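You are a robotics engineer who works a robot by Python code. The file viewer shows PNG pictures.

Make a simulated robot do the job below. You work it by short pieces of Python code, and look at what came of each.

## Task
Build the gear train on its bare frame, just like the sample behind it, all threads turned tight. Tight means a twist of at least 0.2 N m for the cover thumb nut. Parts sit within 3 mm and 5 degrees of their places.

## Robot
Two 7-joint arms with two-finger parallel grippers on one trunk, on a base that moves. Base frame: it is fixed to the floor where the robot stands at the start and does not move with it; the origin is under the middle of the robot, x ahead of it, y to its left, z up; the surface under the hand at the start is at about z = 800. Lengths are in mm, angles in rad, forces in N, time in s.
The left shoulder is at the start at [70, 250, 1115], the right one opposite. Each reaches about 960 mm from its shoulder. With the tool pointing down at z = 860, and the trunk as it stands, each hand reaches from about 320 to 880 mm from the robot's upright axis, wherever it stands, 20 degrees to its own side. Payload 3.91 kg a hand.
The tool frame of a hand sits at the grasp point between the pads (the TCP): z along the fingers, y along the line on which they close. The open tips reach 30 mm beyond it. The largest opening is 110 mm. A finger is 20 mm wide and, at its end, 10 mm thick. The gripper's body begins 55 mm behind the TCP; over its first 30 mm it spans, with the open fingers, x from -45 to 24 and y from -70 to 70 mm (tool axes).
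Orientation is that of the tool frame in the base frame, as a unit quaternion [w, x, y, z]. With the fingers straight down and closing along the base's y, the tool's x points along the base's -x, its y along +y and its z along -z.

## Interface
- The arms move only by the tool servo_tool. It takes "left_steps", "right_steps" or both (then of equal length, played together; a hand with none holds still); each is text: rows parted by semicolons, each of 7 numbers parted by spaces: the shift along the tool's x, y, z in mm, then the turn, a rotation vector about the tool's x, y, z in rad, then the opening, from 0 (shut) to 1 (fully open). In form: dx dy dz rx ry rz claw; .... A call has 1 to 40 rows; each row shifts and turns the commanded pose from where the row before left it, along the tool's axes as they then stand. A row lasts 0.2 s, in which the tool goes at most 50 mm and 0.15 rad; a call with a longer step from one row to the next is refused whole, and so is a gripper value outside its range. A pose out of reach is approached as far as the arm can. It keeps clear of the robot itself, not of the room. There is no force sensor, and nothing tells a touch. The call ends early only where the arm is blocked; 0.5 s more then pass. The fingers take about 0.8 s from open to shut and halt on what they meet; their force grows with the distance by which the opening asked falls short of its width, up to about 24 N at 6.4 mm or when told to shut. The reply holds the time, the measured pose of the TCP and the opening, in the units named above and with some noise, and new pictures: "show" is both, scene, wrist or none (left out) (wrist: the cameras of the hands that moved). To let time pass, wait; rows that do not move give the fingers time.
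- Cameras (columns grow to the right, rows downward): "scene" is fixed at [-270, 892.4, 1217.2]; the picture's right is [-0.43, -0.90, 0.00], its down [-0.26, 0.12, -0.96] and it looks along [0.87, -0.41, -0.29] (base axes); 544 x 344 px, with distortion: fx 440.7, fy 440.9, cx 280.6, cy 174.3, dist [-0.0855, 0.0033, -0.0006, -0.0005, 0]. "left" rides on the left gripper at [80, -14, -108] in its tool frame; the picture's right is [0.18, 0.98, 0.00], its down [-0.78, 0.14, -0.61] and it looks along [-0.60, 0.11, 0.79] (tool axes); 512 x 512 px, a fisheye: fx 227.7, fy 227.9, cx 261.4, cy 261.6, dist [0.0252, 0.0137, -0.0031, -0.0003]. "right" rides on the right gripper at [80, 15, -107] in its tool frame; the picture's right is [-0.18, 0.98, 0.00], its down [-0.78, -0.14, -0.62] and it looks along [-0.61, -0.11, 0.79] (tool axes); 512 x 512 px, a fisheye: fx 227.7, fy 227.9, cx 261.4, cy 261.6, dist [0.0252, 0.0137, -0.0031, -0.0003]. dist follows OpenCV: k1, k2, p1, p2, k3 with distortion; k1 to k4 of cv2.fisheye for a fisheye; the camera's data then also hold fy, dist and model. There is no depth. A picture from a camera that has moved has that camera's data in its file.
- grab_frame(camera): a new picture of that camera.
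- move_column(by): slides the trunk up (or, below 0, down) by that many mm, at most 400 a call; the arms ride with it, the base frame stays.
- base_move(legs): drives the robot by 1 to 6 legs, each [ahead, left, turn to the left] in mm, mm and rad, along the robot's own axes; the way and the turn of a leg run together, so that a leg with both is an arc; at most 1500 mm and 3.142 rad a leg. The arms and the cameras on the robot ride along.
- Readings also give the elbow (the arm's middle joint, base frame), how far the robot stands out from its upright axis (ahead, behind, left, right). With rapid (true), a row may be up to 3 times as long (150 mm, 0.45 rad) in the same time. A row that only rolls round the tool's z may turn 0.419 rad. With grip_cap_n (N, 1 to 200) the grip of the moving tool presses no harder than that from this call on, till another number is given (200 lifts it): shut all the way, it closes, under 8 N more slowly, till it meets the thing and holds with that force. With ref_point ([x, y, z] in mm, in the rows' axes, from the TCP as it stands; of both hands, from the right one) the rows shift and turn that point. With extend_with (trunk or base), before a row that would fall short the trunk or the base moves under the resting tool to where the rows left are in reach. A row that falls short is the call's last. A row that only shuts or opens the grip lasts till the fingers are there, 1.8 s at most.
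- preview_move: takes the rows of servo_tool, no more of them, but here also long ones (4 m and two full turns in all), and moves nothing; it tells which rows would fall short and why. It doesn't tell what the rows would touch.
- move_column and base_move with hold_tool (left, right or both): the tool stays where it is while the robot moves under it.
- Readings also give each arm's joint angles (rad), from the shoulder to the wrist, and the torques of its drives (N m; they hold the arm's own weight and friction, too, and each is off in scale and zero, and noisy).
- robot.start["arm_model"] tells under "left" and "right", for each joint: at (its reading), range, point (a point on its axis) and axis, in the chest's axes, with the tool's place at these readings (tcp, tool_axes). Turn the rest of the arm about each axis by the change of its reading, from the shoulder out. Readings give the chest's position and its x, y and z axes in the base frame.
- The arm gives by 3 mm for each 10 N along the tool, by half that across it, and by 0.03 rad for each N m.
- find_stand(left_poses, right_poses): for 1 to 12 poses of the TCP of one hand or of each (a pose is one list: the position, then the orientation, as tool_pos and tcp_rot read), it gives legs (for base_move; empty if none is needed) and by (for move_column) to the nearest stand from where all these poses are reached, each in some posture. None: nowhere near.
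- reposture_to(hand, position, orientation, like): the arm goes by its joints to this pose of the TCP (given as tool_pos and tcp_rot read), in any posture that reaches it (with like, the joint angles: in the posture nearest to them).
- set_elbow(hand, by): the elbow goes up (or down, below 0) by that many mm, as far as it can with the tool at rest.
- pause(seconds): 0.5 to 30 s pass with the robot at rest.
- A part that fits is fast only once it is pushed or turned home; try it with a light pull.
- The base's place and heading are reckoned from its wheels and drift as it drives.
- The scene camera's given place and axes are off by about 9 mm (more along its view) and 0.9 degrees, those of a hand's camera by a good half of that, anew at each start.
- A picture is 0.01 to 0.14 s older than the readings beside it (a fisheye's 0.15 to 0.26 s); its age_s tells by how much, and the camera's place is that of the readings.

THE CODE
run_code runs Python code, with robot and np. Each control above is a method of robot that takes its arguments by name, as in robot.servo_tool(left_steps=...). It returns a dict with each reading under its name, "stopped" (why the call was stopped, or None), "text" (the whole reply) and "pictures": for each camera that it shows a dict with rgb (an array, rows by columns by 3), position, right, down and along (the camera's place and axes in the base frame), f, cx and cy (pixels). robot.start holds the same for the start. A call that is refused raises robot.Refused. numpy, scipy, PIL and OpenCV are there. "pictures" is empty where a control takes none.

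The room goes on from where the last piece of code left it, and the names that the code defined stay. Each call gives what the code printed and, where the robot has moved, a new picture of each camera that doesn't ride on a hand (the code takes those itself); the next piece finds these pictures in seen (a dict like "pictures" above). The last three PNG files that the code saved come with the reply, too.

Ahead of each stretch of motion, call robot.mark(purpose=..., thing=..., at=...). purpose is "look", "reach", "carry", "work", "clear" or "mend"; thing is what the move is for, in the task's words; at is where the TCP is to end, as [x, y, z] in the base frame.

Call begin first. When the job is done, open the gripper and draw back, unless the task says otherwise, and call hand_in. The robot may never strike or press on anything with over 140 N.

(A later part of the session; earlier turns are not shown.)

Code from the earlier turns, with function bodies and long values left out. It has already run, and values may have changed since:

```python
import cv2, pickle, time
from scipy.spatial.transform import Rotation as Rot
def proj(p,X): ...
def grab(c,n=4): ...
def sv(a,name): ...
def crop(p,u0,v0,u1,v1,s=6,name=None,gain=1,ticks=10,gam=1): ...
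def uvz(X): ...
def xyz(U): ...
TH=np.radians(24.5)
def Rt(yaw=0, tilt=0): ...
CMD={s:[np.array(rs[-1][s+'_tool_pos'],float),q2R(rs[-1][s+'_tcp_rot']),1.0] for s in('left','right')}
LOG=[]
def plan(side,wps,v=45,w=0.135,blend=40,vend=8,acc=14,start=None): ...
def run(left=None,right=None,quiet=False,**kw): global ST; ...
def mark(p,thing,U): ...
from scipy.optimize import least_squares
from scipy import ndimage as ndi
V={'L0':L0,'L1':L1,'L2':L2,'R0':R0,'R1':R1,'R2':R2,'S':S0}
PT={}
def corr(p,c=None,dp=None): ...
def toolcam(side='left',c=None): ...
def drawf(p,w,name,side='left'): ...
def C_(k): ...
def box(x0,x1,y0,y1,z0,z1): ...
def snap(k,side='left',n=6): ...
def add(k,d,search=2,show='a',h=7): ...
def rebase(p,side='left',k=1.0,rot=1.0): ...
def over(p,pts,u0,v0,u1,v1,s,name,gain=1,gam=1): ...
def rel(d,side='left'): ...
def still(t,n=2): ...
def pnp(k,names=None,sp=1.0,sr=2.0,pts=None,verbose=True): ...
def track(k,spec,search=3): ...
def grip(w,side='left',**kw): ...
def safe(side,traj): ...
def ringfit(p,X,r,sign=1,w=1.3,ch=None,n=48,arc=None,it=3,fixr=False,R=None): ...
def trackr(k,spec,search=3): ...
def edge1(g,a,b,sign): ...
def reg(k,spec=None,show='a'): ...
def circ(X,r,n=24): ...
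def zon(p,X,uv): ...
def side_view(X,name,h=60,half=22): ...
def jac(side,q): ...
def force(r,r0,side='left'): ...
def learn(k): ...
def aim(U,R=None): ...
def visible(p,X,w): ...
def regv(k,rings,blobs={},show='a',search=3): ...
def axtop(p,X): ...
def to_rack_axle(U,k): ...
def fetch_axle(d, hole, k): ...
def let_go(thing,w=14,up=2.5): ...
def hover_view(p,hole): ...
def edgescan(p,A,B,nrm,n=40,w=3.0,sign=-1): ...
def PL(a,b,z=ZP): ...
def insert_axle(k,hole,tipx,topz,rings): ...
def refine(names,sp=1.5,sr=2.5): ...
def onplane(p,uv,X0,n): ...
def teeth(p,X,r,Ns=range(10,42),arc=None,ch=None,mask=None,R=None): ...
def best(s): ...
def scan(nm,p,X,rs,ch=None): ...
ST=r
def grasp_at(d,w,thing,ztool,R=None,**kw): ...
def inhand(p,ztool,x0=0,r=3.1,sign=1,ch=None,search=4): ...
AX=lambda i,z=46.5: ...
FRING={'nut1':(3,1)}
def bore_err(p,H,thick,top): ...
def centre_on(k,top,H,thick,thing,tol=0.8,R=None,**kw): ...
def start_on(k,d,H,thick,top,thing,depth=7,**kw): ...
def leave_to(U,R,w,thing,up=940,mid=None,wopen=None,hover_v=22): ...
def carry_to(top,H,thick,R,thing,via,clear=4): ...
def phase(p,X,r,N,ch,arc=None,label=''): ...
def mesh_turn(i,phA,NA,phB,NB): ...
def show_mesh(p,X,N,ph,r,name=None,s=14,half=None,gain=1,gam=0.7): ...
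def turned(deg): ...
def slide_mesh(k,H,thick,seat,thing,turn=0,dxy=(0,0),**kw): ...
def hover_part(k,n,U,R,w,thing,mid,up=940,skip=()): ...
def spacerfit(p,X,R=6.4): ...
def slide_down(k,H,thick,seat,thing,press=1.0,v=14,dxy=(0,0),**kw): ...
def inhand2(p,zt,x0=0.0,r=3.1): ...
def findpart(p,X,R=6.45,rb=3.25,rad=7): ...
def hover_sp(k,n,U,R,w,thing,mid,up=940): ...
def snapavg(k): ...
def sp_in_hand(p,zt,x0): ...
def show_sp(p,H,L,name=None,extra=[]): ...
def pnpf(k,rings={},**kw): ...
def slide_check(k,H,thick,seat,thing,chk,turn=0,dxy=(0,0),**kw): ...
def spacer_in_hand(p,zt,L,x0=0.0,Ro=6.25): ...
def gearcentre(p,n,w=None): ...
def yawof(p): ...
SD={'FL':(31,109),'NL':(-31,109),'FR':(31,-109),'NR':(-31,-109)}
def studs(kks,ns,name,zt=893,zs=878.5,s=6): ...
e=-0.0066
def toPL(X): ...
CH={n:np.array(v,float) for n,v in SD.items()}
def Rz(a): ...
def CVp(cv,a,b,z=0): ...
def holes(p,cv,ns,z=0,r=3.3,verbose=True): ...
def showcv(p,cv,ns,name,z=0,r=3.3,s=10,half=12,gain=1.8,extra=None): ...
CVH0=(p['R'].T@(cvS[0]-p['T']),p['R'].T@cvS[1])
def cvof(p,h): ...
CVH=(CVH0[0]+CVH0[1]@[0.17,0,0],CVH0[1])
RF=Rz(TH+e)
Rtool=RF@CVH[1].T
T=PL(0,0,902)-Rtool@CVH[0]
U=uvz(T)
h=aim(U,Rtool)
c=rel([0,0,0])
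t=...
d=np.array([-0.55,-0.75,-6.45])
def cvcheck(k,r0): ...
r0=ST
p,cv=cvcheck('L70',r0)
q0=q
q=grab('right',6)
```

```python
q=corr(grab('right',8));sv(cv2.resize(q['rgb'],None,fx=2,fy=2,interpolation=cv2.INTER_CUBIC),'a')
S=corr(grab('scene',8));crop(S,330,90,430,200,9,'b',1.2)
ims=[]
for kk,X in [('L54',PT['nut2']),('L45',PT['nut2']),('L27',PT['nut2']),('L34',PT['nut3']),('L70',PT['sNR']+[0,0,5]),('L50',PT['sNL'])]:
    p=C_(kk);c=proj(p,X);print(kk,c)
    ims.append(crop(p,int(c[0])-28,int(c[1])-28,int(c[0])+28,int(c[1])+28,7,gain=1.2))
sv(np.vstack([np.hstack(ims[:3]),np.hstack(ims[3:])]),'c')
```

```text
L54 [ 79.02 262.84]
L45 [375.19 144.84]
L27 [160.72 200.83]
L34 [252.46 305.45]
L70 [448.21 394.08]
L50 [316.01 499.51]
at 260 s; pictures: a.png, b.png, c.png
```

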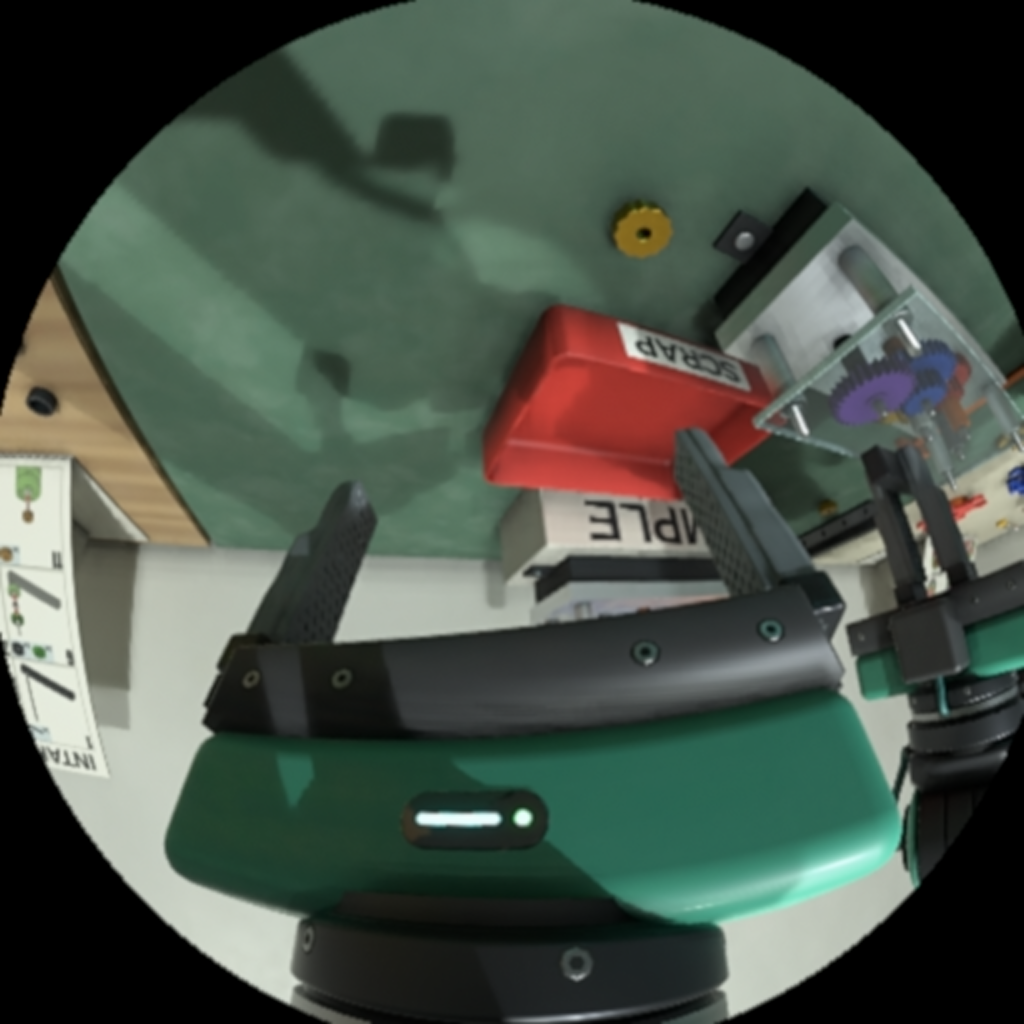

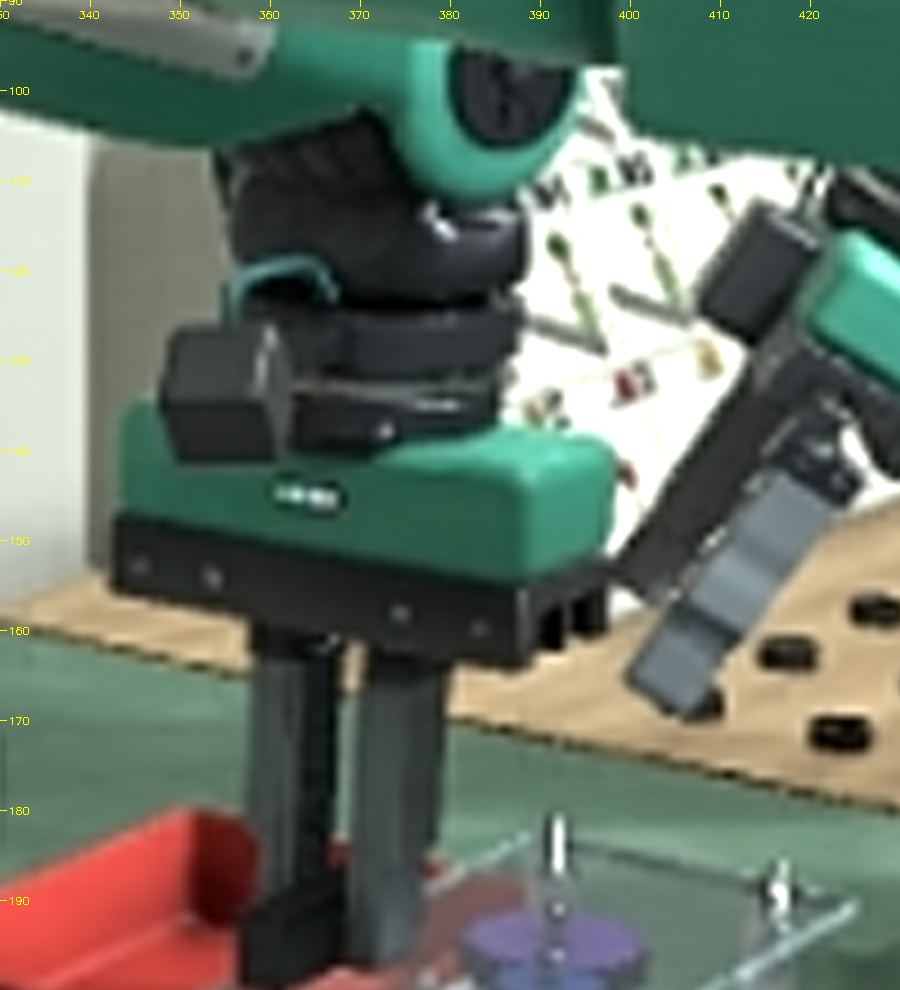

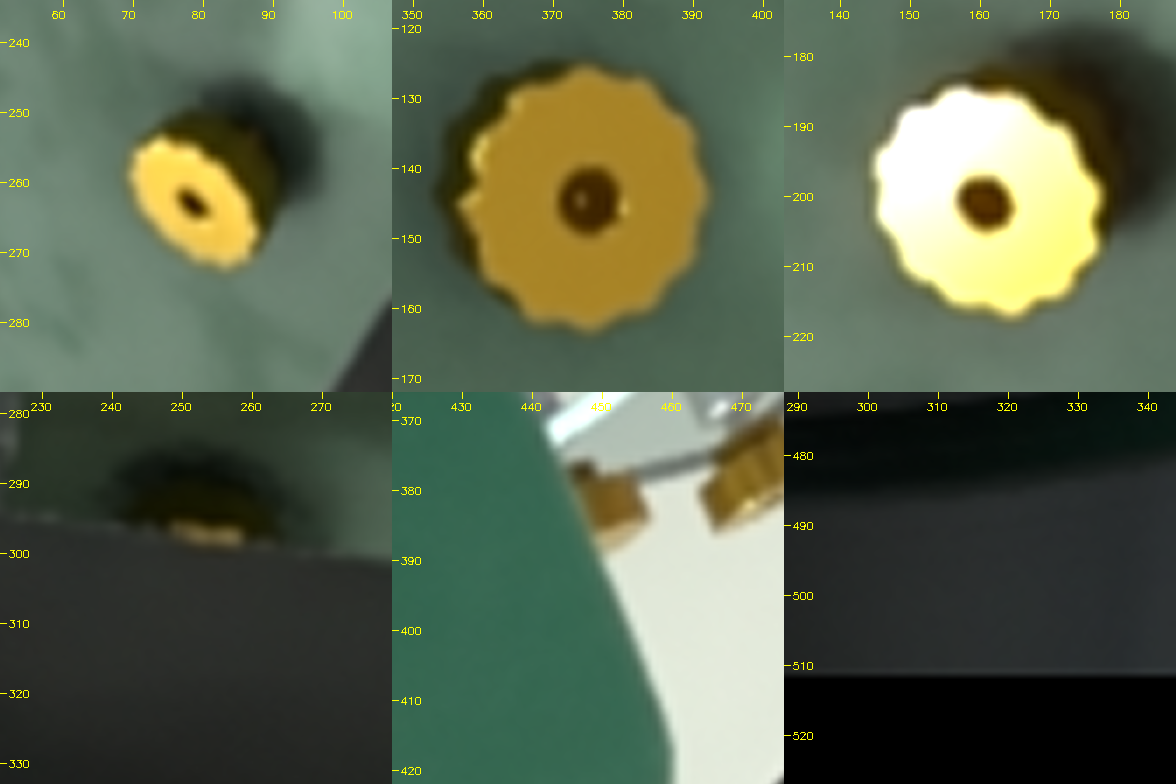

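```python
def nutfit(p,X,ch=(1,0.3,-1.3),verbose=True,arc=None):
    """centre (bore), outer radius and rib direction (deg, table) of a nut top near X"""
    Z,rb,e1=ringfit(p,X,3.0,1,w=1.4)
    g=p['rgb']@np.array(ch,float);a=np.radians(np.arange(0,360,2.5));rr=np.arange(9.5,15,0.05)
    D=np.c_[np.cos(a+TH),np.sin(a+TH),0*a];uv=proj(p,Z+D[:,None,:]*rr[None,:,None])
    pr=ndi.map_coordinates(g,[uv[...,1],uv[...,0]],order=3,mode='nearest');dd=-ndi.gaussian_filter1d(pr,4,axis=1,order=1,mode='nearest');e=rr[dd.argmax(1)]
    ok=np.array([visible(p,Z+12*x,ST['left_grip_width']) for x in D]) if arc is None else np.ones(len(a),bool)
    A=np.c_[np.ones_like(a),np.cos(a),np.sin(a),np.cos(12*a),np.sin(12*a)]
    s=least_squares(lambda x:(A@x-e)[ok],[12,0,0,0,0],loss='cauchy',f_scale=0.2).x
    ph=np.degrees(np.arctan2(s[4],s[3]))/12
    if verbose: print('nut',uvz(Z),'bore r %.2f rms %.2f'%(rb,e1),'rim r %.2f off (%.2f %.2f) rib amp %.2f dir %.1f'%(s[0],s[1],s[2],np.hypot(s[3],s[4]),ph))
    return Z,s[0],ph
for kk in ['L45','L27','L54','L57','L60']:
    p=C_(kk);print(kk,proj(p,PT['nut2']));nutfit(p,PT['nut2'],arc=1)
```

```text
L45 [375.19 144.84]
nut [775.62 360.78 811.32] bore r 3.29 rms 0.07 rim r 12.65 off (-0.14 -0.05) rib amp 0.33 dir 12.5
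L27 [160.72 200.83]
nut [775.7  360.53 811.32] bore r 3.18 rms 0.08 rim r 13.23 off (-0.26 0.53) rib amp 0.30 dir 13.1
L54 [ 79.02 262.84]
nut [774.59 360.05 811.32] bore r 2.88 rms 0.11 rim r 12.75 off (0.27 0.13) rib amp 0.19 dir 13.6
L57 [164.53 285.92]
nut [774.96 359.73 811.32] bore r 2.78 rms 0.44 rim r 12.07 off (0.71 1.23) rib amp 0.14 dir 5.0
L60 [306.47 310.5 ]
nut [776.28 359.87 811.32] bore r 3.24 rms 0.40 rim r 11.91 off (0.36 -0.88) rib amp 0.95 dir -14.5
at 260 s; pictures: none, as the robot has not moved
```

```python
let_go('clear cover',w=22)
U=np.array([775.7,360.6,853]);R=Rt(28);h=aim(U,R);c=rel([0,0,0])
mark('reach','cover thumb nut',U)
t=plan('left',[((c[0],c[1],952),None,None,25),((670,240,948),Rt(-35),34),((h[0][0],h[0][1],895),h[1],38),(h[0],None,None,20)],blend=18)
r=run(left=safe('left',still(t)))
p=snapavg('L71');Z,ro,ph=nutfit(p,PT['nut2']);d=uvz(Z-p['T']);print(d,yawof(p))
over(p,[circ(Z,3.2),circ(Z,12.7)],190,150,340,290,7,'b',1.2);
```

```text
left t 265.7 uvz [775.78 361.54 853.1 ] err [ 2.11  1.64 -1.66] rot err(mrad) [-1.13 -4.18  2.18] grip 37.6 stopped None
   q [1.588, 1.19, -1.962, 1.74, 1.511, -1.194, 1.473] tau [17.82, -0.94, 9.89, 0.42, -0.13, -0.22, 0.09] elbow [ 567.3   640.52 1181.5 ]
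L71 TCP from camera [775.84 361.1  851.99] minus cmd [ 2.17  1.2  -2.77] rot [-1.49 -1.13 -0.36]
nut [775.85 361.72 811.32] bore r 3.19 rms 0.14 rim r 12.66 off (-0.03 -0.20) rib amp 0.36 dir 12.4
[  0.04   0.4  -41.22] 27.818185396390362
at 266 s; pictures: scene, b.png
```

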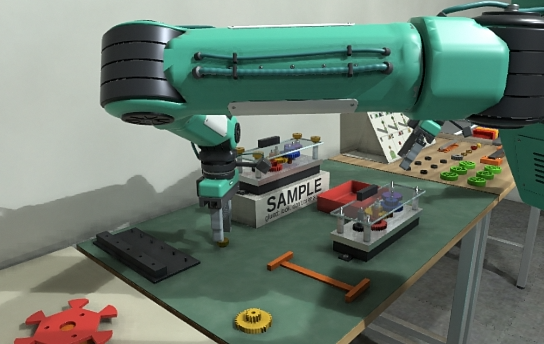

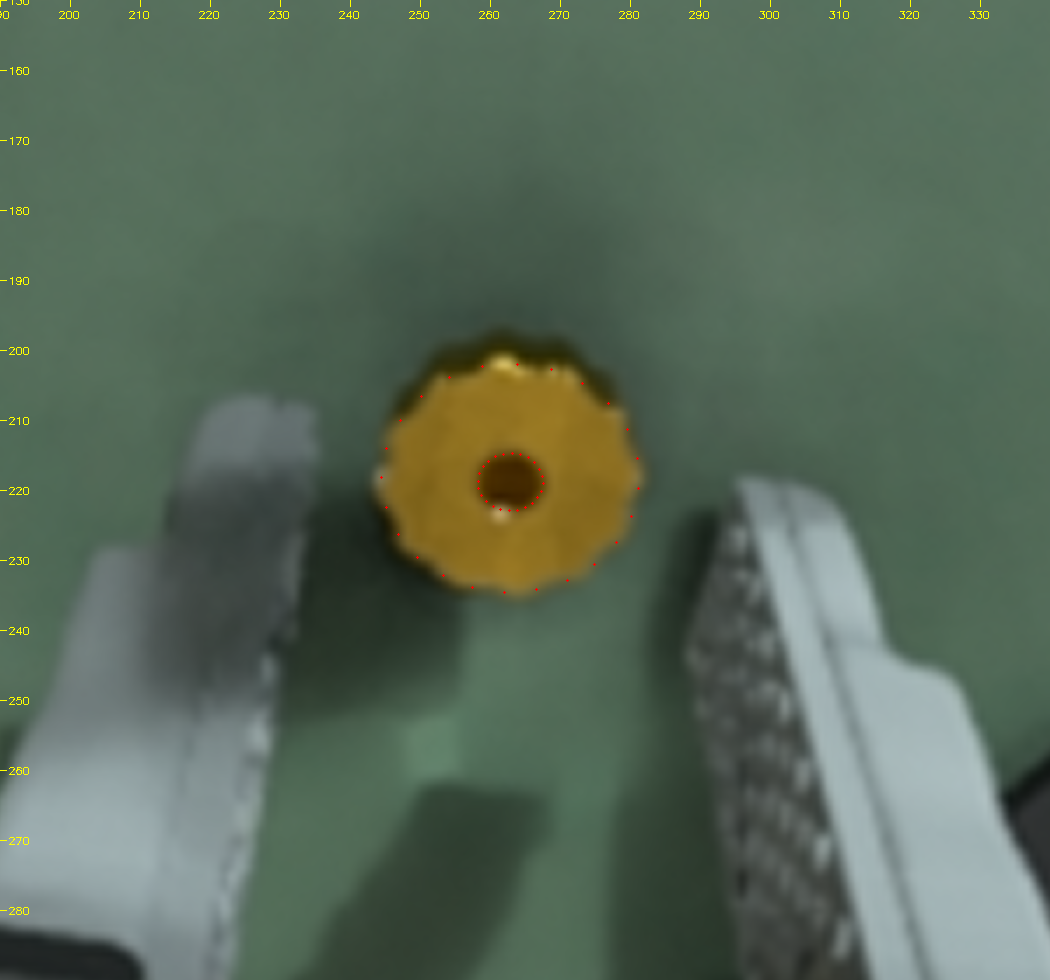

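```python
r=grasp_at(d-uvz(p['R']@[0,0.45,0]),33,'cover thumb nut',20.0)
def nut_in_hand(p,zt,x0=(0,0.45),verbose=True):
    X=p['T']+p['R']@[x0[0],x0[1],zt];Z,rb,e1=ringfit(p,X,3.2,1,w=1.5);h=p['R'].T@(Z-p['T'])
    if verbose: print('bore in hand',h,'r %.2f rms %.2f'%(rb,e1))
    return h
p=snapavg('L72');zt=p['T'][2]-811.3;H=nut_in_hand(p,zt)
Xt=p['T']+p['R']@H
over(p,[circ(Xt,3.2),circ(Xt,12.7),circ(Xt-[0,0,8],12.7)],210,180,320,280,9,'b',1.5);
```

```text
left t 267.3 uvz [774.91 362.05 831.6 ] err [ 0.99  2.14 -1.94] rot err(mrad) [ 4.92 -6.    2.17] grip 24.8 stopped None
   q [1.546, 1.171, -1.969, 1.721, 1.489, -1.154, 1.482] tau [17.57, -0.3, 9.2, 0.44, -0.07, -0.13, 0.06] elbow [ 569.39  634.51 1177.1 ]
L72 TCP from camera [775.72 360.12 830.74] minus cmd [ 1.8   0.22 -2.8 ] rot [ 3.7  -7.21  1.95]
bore in hand [-0.96  0.52 19.88] r 3.24 rms 0.15
at 267 s; pictures: scene, b.png
```

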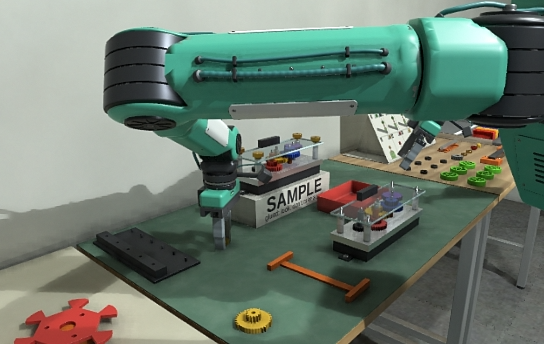

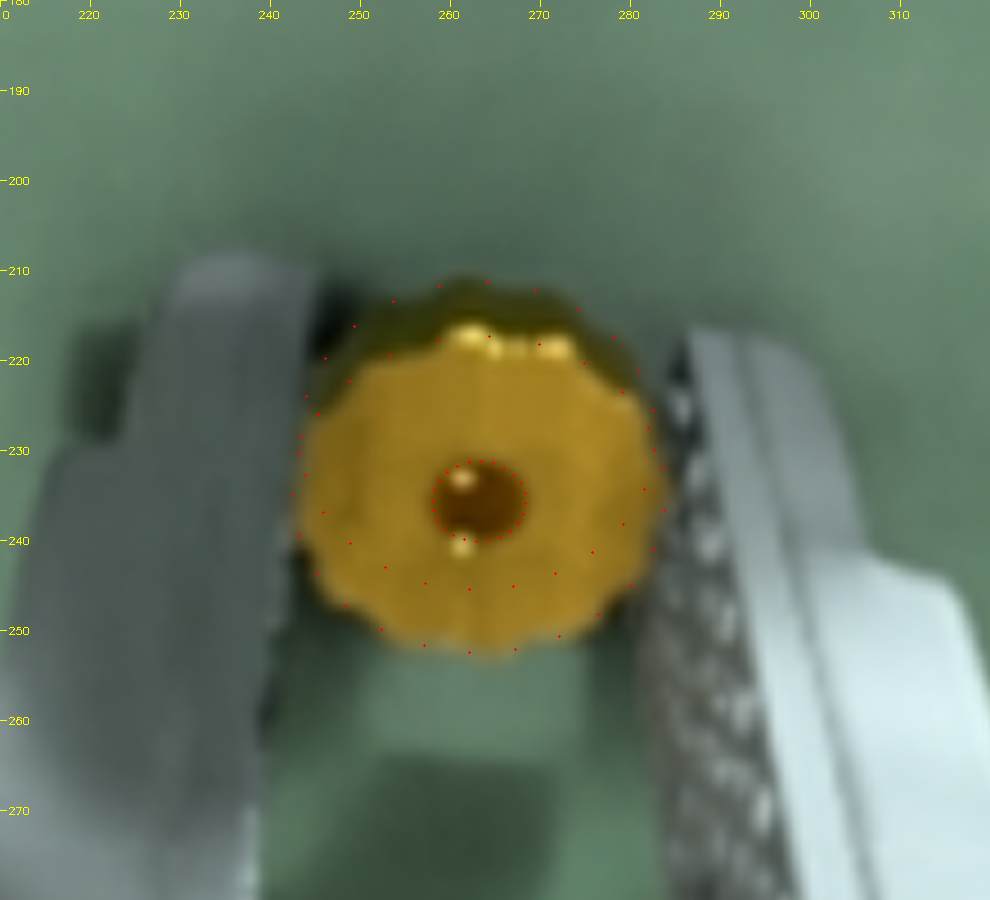

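```python
NT=14.4
top=PL(*SD['FL'],893)
c=rel([0,0,0])
r=carry_to(top,H,NT,Rt(60),'cover thumb nut onto its stud',via=[(700,300,945,Rt(45))])
print(r['text'])
k='L73';p=pnpf(k,FRING);H=nut_in_hand(p,H[2],H[:2]);print(bore_err(p,H,NT,top))
def shown(p,H,name='b'):
    Xt=p['T']+p['R']@H
    over(p,[circ(Xt,3.2)]+[circ(PL(*SD[n],893),2.2) for n in SD]+[circ(PL(*SD[n],878.5),7) for n in SD]+[circ(AX(i,48.5),1.8) for i in range(1,6)],110,40,420,320,3.6,name,1.2)
shown(p,H)
```

```text
left t 270.2 uvz [577.8 218.9 931.4] err [ 1.7   2.27 -2.63] rot err(mrad) [ 3.44 -2.31  2.58] grip 24.7 stopped None
   q [1.681, 1.004, -1.897, 2.299, 1.456, -1.358, 2.77] tau [16.67, -0.93, 8.55, 1.05, -0.17, -0.19, 0.09] elbow [ 608.05  578.98 1204.7 ]
t: 270.2
left_tool_pos: [435.0, 438.8, 931.4]
left_tcp_rot: [-0.001, -0.672, 0.741, 0.001]
left_grip_width: 24.7
left_joint angles: [1.681, 1.004, -1.897, 2.299, 1.456, -1.358, 2.77]
left_joint torques: [16.67, -0.93, 8.55, 1.05, -0.17, -0.19, 0.09]
left_elbow: [313.2, 779.0, 1204.7]
right_tool_pos: [600.4, 132.3, 935.8]
right_tcp_rot: [0.231, -0.429, 0.866, 0.115]
right_grip_width: 109.9
right_joint angles: [1.136, 0.656, -1.25, 1.927, -2.021, 1.222, -2.855]
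right_joint torques: [19.6, 3.33, 9.42, 2.85, -0.14, -0.33, -0.08]
right_elbow: [389.3, -275.0, 1052.0]
left joints allow a turn about the tool's z of: [5.76, -0.175]
trunk travel left (down, up): [-620.0, 320.0]
robot x, y, heading: [15.7, 201.7, 0.005]
stands out: [651.0, 290.0, 653.0, 556.0]
chest position: [20.0, 201.1, 1183.1]
chest axes: [[1.0, 0.002, -0.0036], [-0.002, 1.0, -0.0005], [0.0036, 0.0005, 1.0]]
L73 pnp TCP [577.63 216.19 929.56] minus cmd [ 1.53 -0.45 -4.47] tilt [ 1.64 -2.6   3.14] corr [ 1.79 -0.47  0.83 -0.3  -0.3   0.77] {'near': (25, 0.09), 'far': (13, 0.03), 'left': (14, 0.08)} 
bore in hand [-0.84  0.62 19.88] r 3.09 rms 0.12
[ 1.39  1.06 -2.28]
at 270 s; pictures: scene, b.png
```

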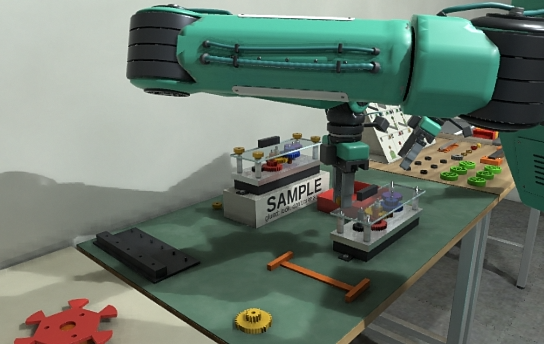

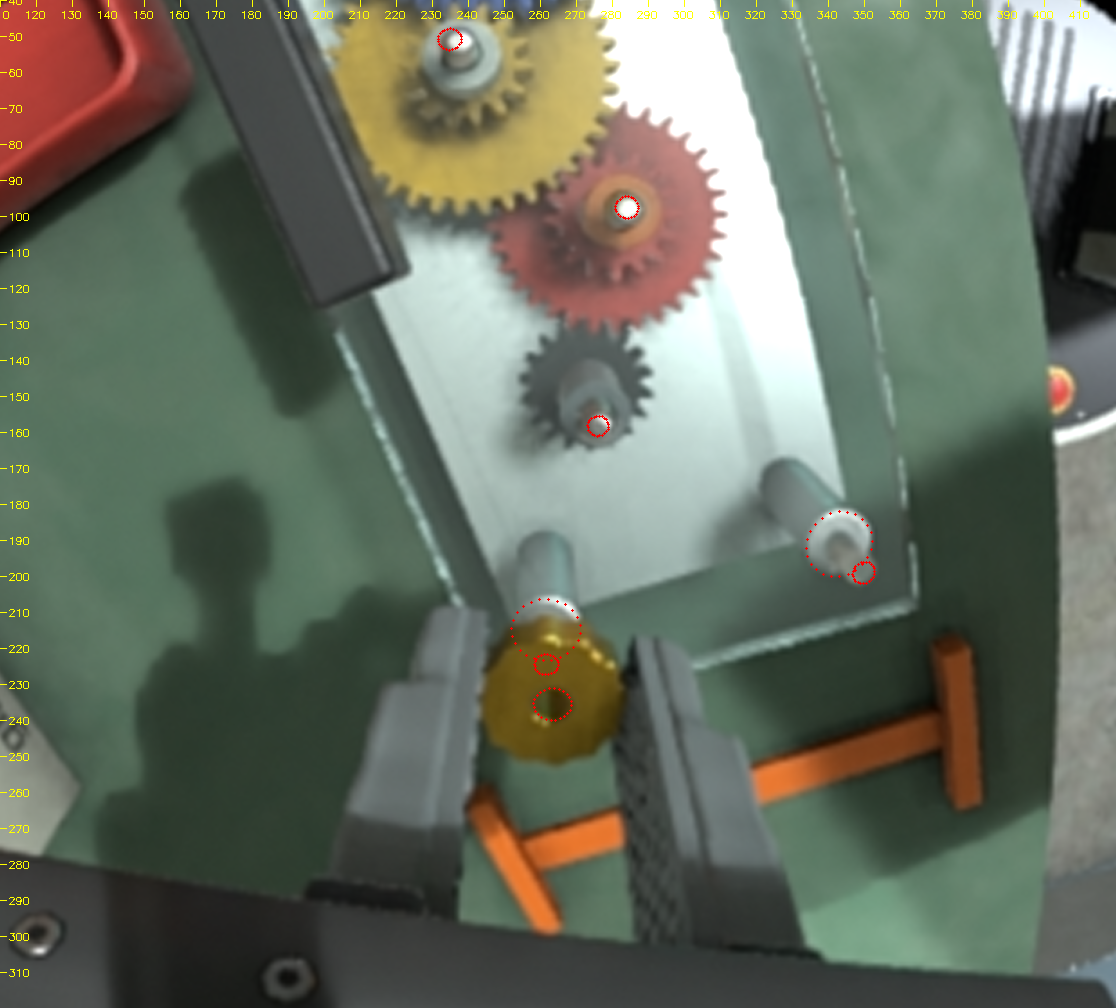

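```python
k,d=centre_on(k,top,H,NT,'cover thumb nut onto its stud',tol=1.0)
r0=ST;k=start_on(k,d,H,NT,top,'cover thumb nut onto its stud',depth=3.0)
p=C_(k);H2=nut_in_hand(p,H[2],H[:2]);print(ST['left_joint torques'],r0['left_joint torques'])
shown(p,H)
q=grab('right',8);crop(q,450,215,505,270,16,'a',1.3);
```

```text
bore to top [ 1.39  1.06 -2.28]
L73c pnp TCP [579.02 217.02 929.  ] minus cmd [ 1.52 -0.67 -4.24] tilt [ 2.39 -5.06  2.14] corr [ 0.82 -1.73 -0.17 -0.53 -0.22 -0.58] {'near': (25, 0.09), 'far': (13, 0.05), 'left': (14, 0.1)} 
bore to top [-0.08  0.19 -1.72]
L73cs pnp TCP [579.53 218.03 924.98] minus cmd [ 2.11  0.15 -3.54] tilt [ 2.14 -4.14  2.3 ] corr [ 0.2   0.93  0.61  0.16 -0.16  1.21] {'near': (25, 0.13), 'far': (13, 0.04), 'left': (13, 0.1)} 
force [-0.16  0.07 -1.92] bore to top [-0.56 -0.81  2.3 ]
bore in hand [-0.78  0.63 19.88] r 3.10 rms 0.08
[16.03, -1.41, 7.84, 0.8, -0.04, -0.16, 0.05] [16.93, -1.09, 8.34, 1.1, -0.14, -0.13, 0.09]
at 272 s; pictures: scene, b.png, a.png
```

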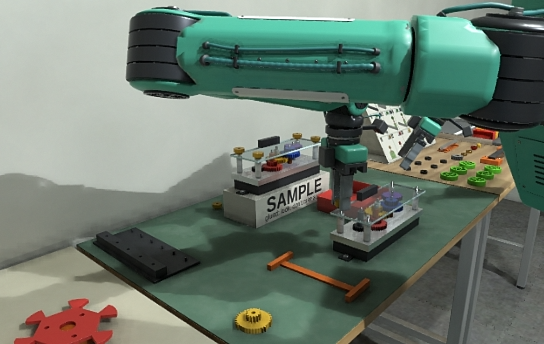

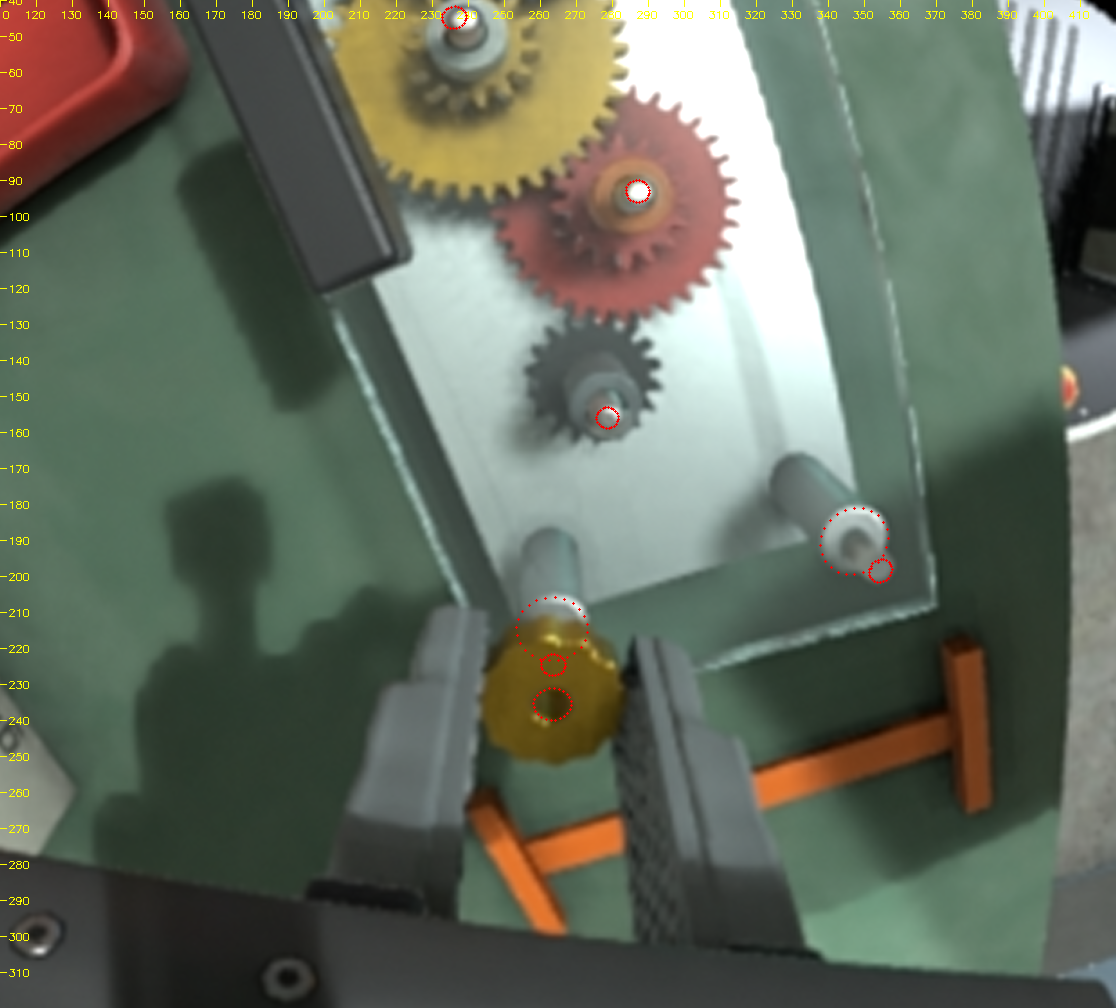

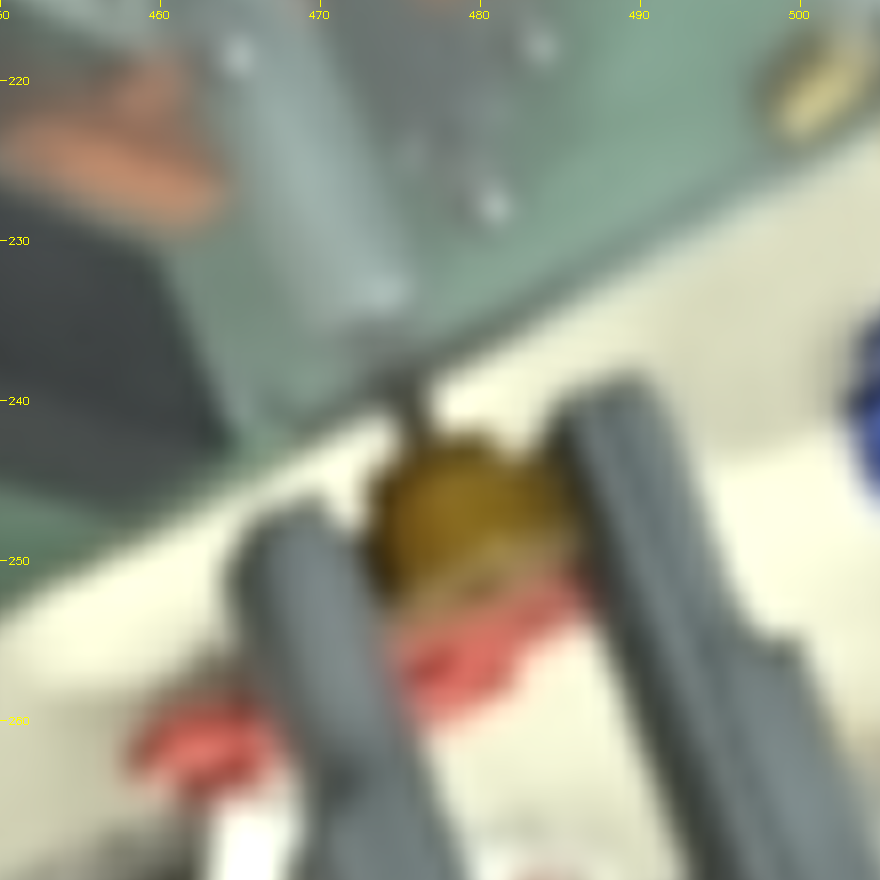

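```python
g=robot.grab_frame(camera='left');print(list(g.keys()))
r1=ST
mark('work','cover thumb nut onto its stud',rel([-0.4,-0.5,-3]))
r=run(left=still(plan('left',[(rel([-0.4,-0.5,-3]),None,None,2)],vend=2)),quiet=True)
k='L74';p=pnpf(k,FRING);print('force',force(r,r0),force(r,r1),'bore to top',bore_err(p,H,NT,top));H2=nut_in_hand(p,H[2],H[:2]);print(r['left_joint torques'])
q0=q;q=grab('right',8);sv(np.hstack([crop(x,455,220,500,265,12,None,1.3) for x in (q0,q)]),'a')
```

```text
['stopped', 'text', 'taken', 'pictures']
L74 pnp TCP [579.26 217.13 921.75] minus cmd [ 2.24 -0.25 -3.77] tilt [ 3.15 -1.55  2.93] corr [ 2.14  0.13  0.08  0.27 -0.23  0.54] {'near': (24, 0.09), 'far': (13, 0.03), 'left': (13, 0.08)} 
force [ 1.25 -0.39 -0.53] [ 1.42 -0.46  1.39] bore to top [-0.2   0.06  5.53]
bore in hand [-0.73  0.21 19.87] r 3.00 rms 0.21
[17.15, -0.98, 8.47, 0.14, -0.27, -0.08, 0.04]
at 273 s; pictures: scene, a.png
```

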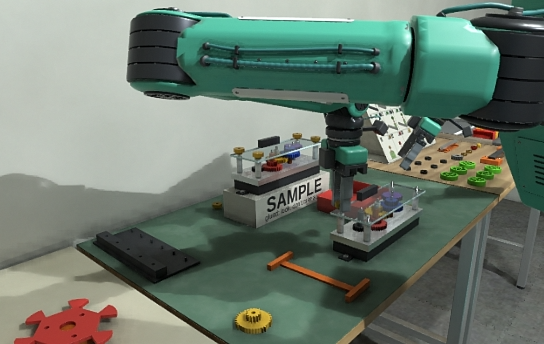

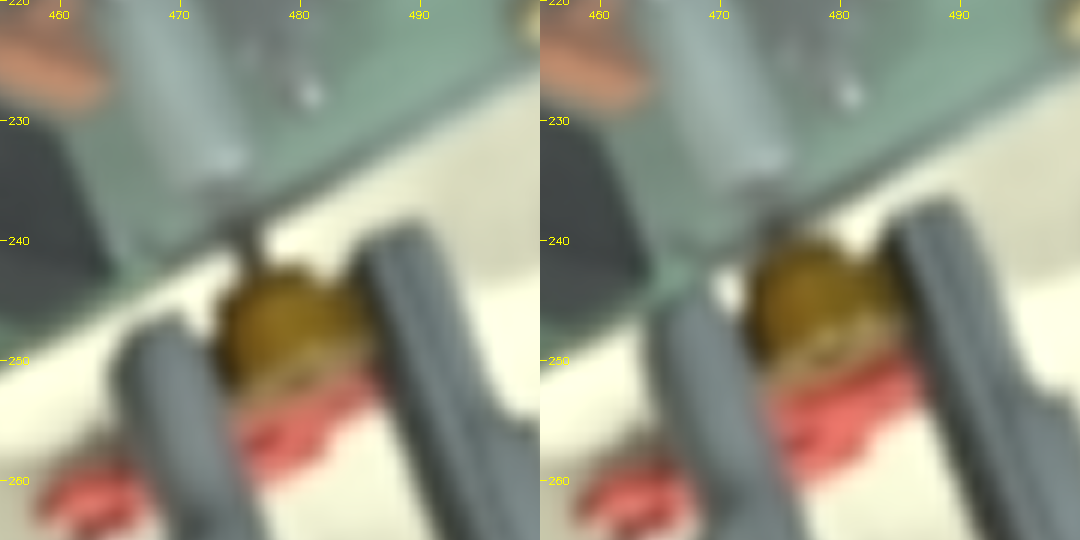

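```python
r1=ST
mark('work','cover thumb nut onto its stud',rel([0,0,-3]))
r=run(left=still(plan('left',[(rel([-0.1,0,-3]),None,None,2)],vend=2)),quiet=True)
k='L75';p=pnpf(k,FRING);print('force',force(r,r0),force(r,r1),'bore to top',bore_err(p,H,NT,top));H2=nut_in_hand(p,H[2],H[:2]);print(r['left_joint torques'])
q0=q;q=grab('right',8);sv(np.hstack([crop(x,455,220,500,265,12,None,1.3) for x in (q0,q)]),'a')
sv(np.hstack([crop(V[x],230,190,300,265,8,None,1.3) for x in ('L74','L75')]),'b')
```

```text
L75 pnp TCP [578.77 217.36 920.25] minus cmd [ 1.86 -0.02 -2.27] tilt [ 3.19 -2.06  4.4 ] corr [ 1.48  0.33 -0.01  0.49  0.05  2.5 ] {'near': (24, 0.11), 'far': (13, 0.05), 'left': (13, 0.09)} 
force [ 1.19 -3.72 -4.11] [-0.07 -3.33 -3.56] bore to top [ 0.27 -0.17  7.02]
bore in hand [-0.61  0.41 19.88] r 3.15 rms 0.22
[16.17, -1.44, 8.14, 0.5, -0.47, 0.57, 0.07]
at 274 s; pictures: scene, a.png, b.png
```

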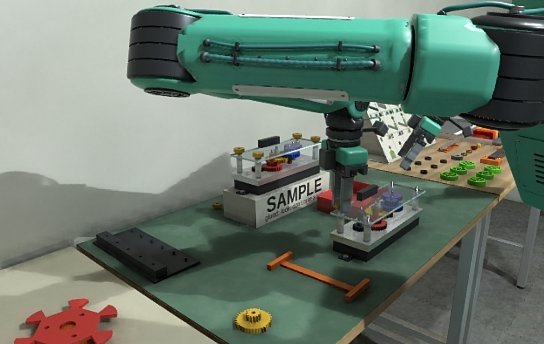

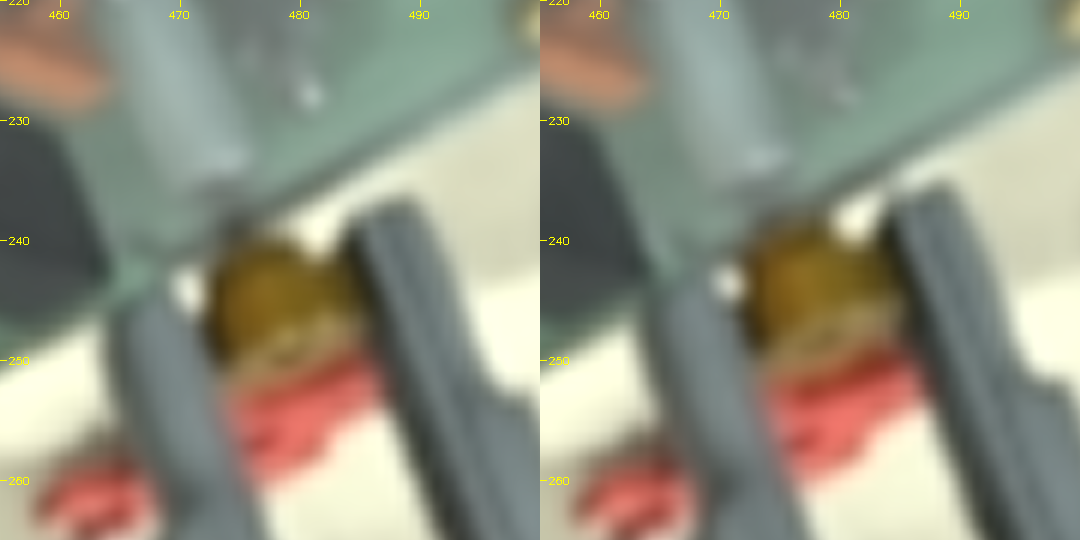

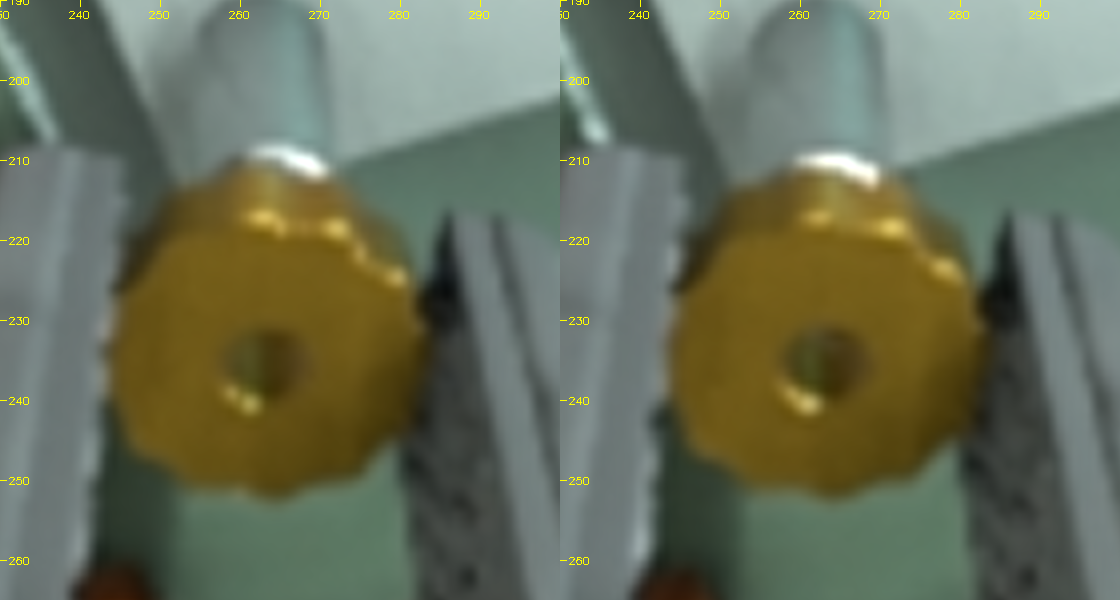

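```python
def roll(ang,dz=0,step=0.35,w=None,dxy=(0,0),ease=True,tail=1,side='left',**kw):
    """clockwise (seen from above) roll by ang rad with a sink of dz mm"""
    n=max(1,int(np.ceil(abs(ang)/step)));f=np.ones(n)
    if ease and n>=3: f=np.r_[0.5,np.ones(n-1),0.5]
    f=np.cumsum(f)/f.sum();p0,R0,c0=CMD[side];c1=c0 if w is None else w/110
    t=[(p0+x*xyz([dxy[0],dxy[1],-dz]),R0@Rot.from_rotvec([0,0,ang*x]).as_matrix(),c1) for x in f]
    return run(**{side:t+[t[-1]]*tail},quiet=True,**kw)
def nutstate(k,rref):
    import io,contextlib
    with contextlib.redirect_stdout(io.StringIO()): p=pnpf(k,FRING)
    r=ST;ye=(yawof(p)-np.degrees(np.arctan2(*(-uvz(CMD['left'][1][:,0]))[[1,0]]))+180)%360-180
    h=nut_in_hand(p,H[2],H[:2],verbose=False)
    print(k,'t %.1f TCP'%r['t'],uvz(p['T']),'read z %.1f cmd z %.1f'%(r['left_tool_pos'][2],CMD['left'][0][2]),'yaw %.1f lag %.2f'%(yawof(p),ye),'q7 %.2f tau7 %.2f'%(r['left_joint angles'][6],r['left_joint torques'][6]),'F',force(r,rref),'grip',r['left_grip_width'],'bore',h[:2])
    return p
mark('work','cover thumb nut: screw tight',rel([0,0,-0.4]))
try:
    r=roll(1.5,0.4)
except robot.Refused as ex: print('refused',ex)
p=nutstate('L76',r0)
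sv(np.hstack([crop(V[x],230,190,300,265,8,None,1.3) for x in ('L75','L76')]),'b')
```

```text
L76 t 275.1 TCP [577.72 218.92 906.41] read z 920.1 cmd z 922.1 yaw -22.1 lag 4.10 q7 1.27 tau7 0.07 F [ 1.52 -3.95 -5.85] grip 24.7 bore [-0.83  0.47]
at 275 s; pictures: scene, b.png
```

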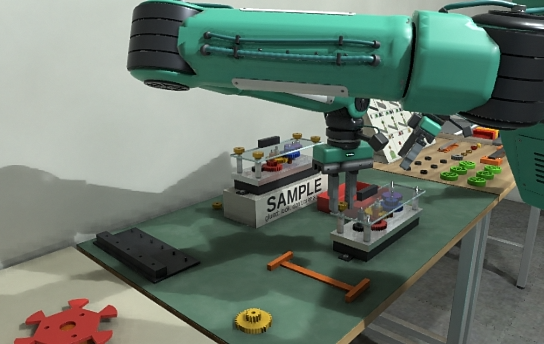

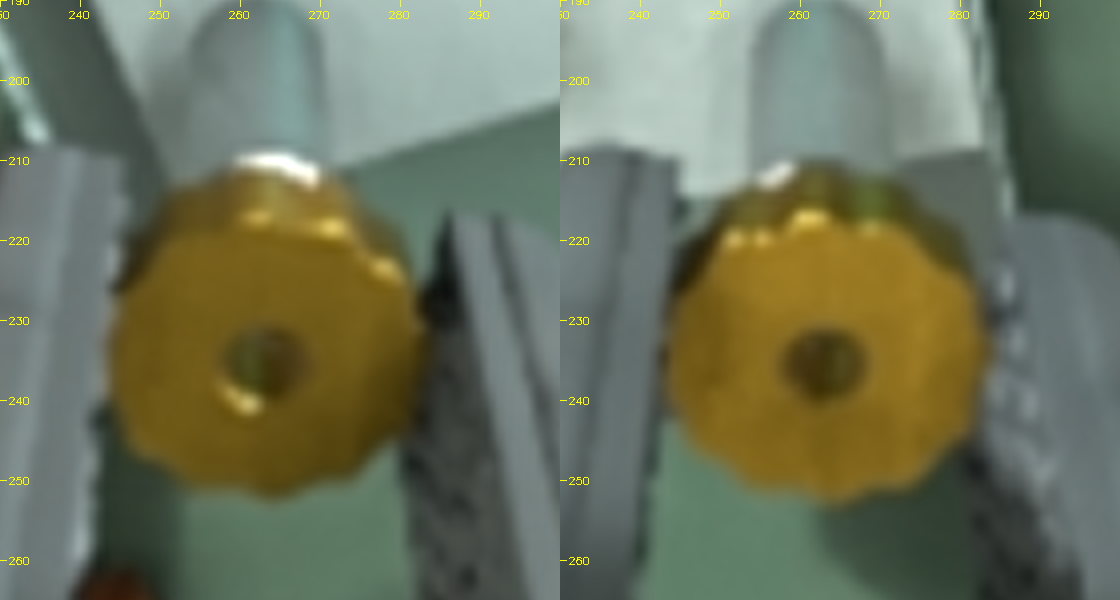

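```python
def st(rref):
    r=ST;print('t %.1f z %.1f cmd %.1f q7 %.2f tau7 %.2f'%(r['t'],r['left_tool_pos'][2],CMD['left'][0][2],r['left_joint angles'][6],r['left_joint torques'][6]),'F',force(r,rref),'grip',r['left_grip_width'],r['stopped'])
    return r['left_joint torques'][6]
print([ (x[0]['left_joint torques'][6]) for x in LOG[-25:]])
for i in range(3):
    r=roll(1.38,0.3,tail=2 if i==2 else 0,ease=(i==2));tq=st(r0)
    if abs(tq-0.07)>0.2: break
p=nutstate('L77',r0)
sv(np.hstack([crop(V[x],230,190,300,265,8,None,1.3) for x in ('L75','L77')]),'b')
q0=q;q=grab('right',8);sv(np.hstack([crop(x,455,220,500,265,12,None,1.3) for x in (q0,q)]),'a')
```

```text
[0.06, 0.03, 0.06, 0.08, 0.07, 0.0, 0.1, 0.0, 0.08, 0.06, 0.03, 0.11, 0.03, 0.01, 0.03, 0.12, 0.09, 0.06, 0.06, 0.09, 0.09, 0.05, 0.04, 0.07, 0.07]
t 276.3 z 920.1 cmd 921.8 q7 -0.11 tau7 0.06 F [ 3.35 -1.45 -4.63] grip 24.7 None
t 277.5 z 919.8 cmd 921.5 q7 -1.48 tau7 0.01 F [ 3.37 -1.92 -4.7 ] grip 24.7 None
t 278.9 z 919.6 cmd 921.2 q7 -2.86 tau7 -0.01 F [ 5.16 -4.35 -6.12] grip 24.7 None
L77 t 278.9 TCP [579.32 217.43 919.  ] read z 919.6 cmd z 921.2 yaw 97.3 lag 0.65 q7 -2.86 tau7 -0.01 F [ 5.16 -4.35 -6.12] grip 24.7 bore [-0.48  0.23]
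at 279 s; pictures: scene, b.png, a.png
```

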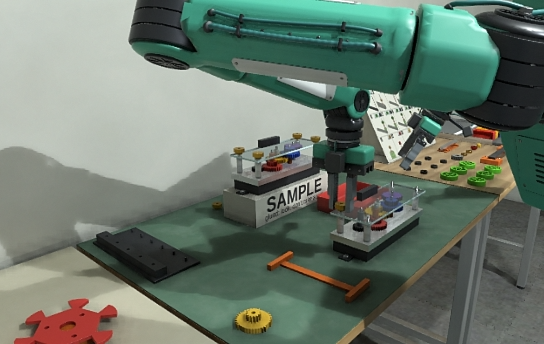

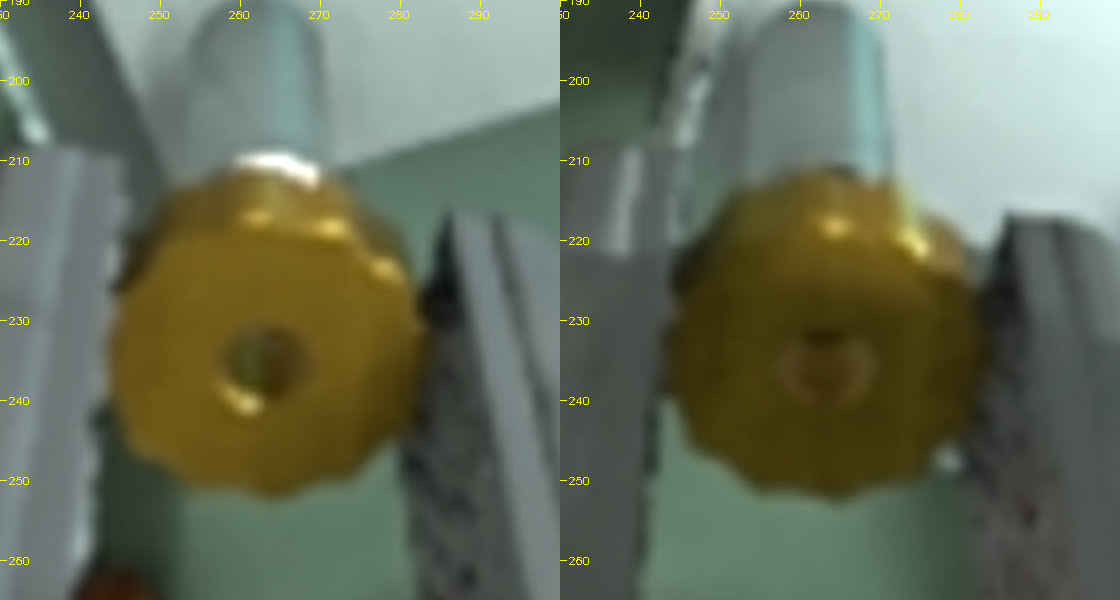

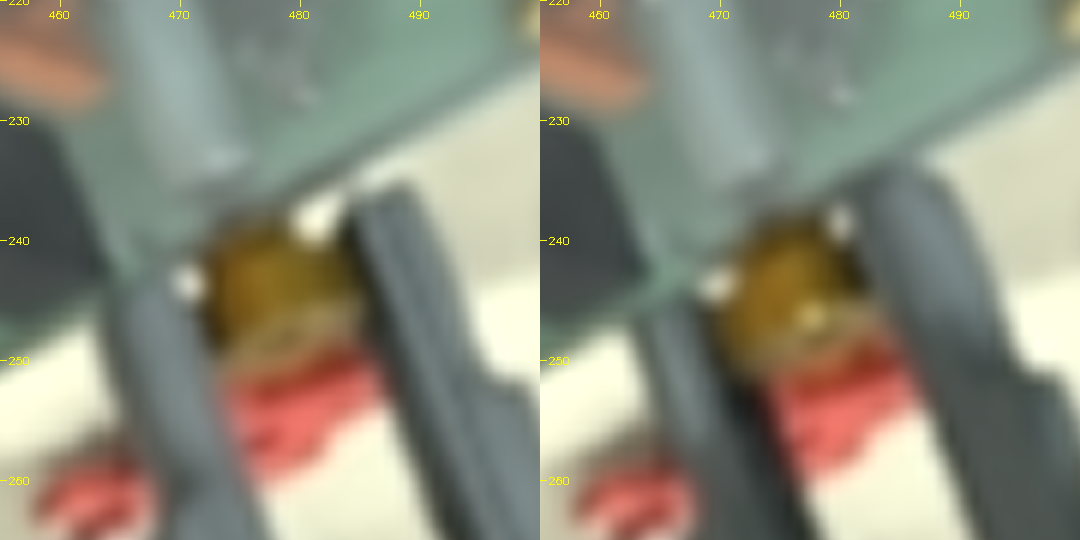

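```python
def regrip(back,shift=(0,0,0),w=34):
    p0,R0,c0=CMD['left'];n=int(np.ceil(back/0.41));f=np.cumsum(np.r_[0.5,np.ones(n-1),0.5]);f/=f[-1];s=xyz(np.array(shift,float))
    t=[(p0,R0,w/110)]+[(p0+min(1,3*x)*s,R0@Rot.from_rotvec([0,0,-back*x]).as_matrix(),w/110) for x in f]
    t+=[t[-1],(t[-1][0],t[-1][1],0)]
    return run(left=t,quiet=True)
TURN={'FL':1.5+3*1.38}
mark('work','cover thumb nut: screw tight',rel([0,0,1]))
r=regrip(np.radians(330),(-0.6,0.45,2.0));st(r0);r2=ST
p=nutstate('L78',r0)
for i in range(3):
    r=roll(1.92,0.3,step=0.4,tail=2 if i==2 else 0,ease=(i==2));tq=st(r2);TURN['FL']+=1.92
    if tq<-0.15: break
p=nutstate('L79',r2)
sv(np.hstack([crop(V[x],230,190,300,265,8,None,1.3) for x in ('L78','L79')]),'b')
q0=q;q=grab('right',8);sv(np.hstack([crop(x,455,220,500,265,12,None,1.3) for x in (q0,q)]),'a')
```

```text
t 284.0 z 920.2 cmd 923.2 q7 2.89 tau7 0.04 F [-1.09  0.33 -0.15] grip 24.7 None
L78 t 284.0 TCP [578.79 217.44 919.13] read z 920.2 cmd z 923.2 yaw 66.9 lag 0.27 q7 2.89 tau7 0.04 F [-1.09  0.33 -0.15] grip 24.7 bore [-1.11  0.34]
t 285.5 z 919.9 cmd 922.9 q7 0.97 tau7 0.01 F [-2.77  1.91 -2.87] grip 24.7 None
t 286.9 z 918.4 cmd 922.6 q7 -0.95 tau7 0.04 F [ 2.25  2.88 -0.51] grip 24.7 None
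t 288.6 z 918.1 cmd 922.3 q7 -2.86 tau7 0.03 F [-0.55 -0.59 -4.98] grip 24.7 None
L79 t 288.6 TCP [579.22 217.43 917.91] read z 918.1 cmd z 922.3 yaw 96.7 lag 0.06 q7 -2.86 tau7 0.03 F [-0.55 -0.59 -4.98] grip 24.7 bore [-0.6   0.37]
at 289 s; pictures: scene, b.png, a.png
```

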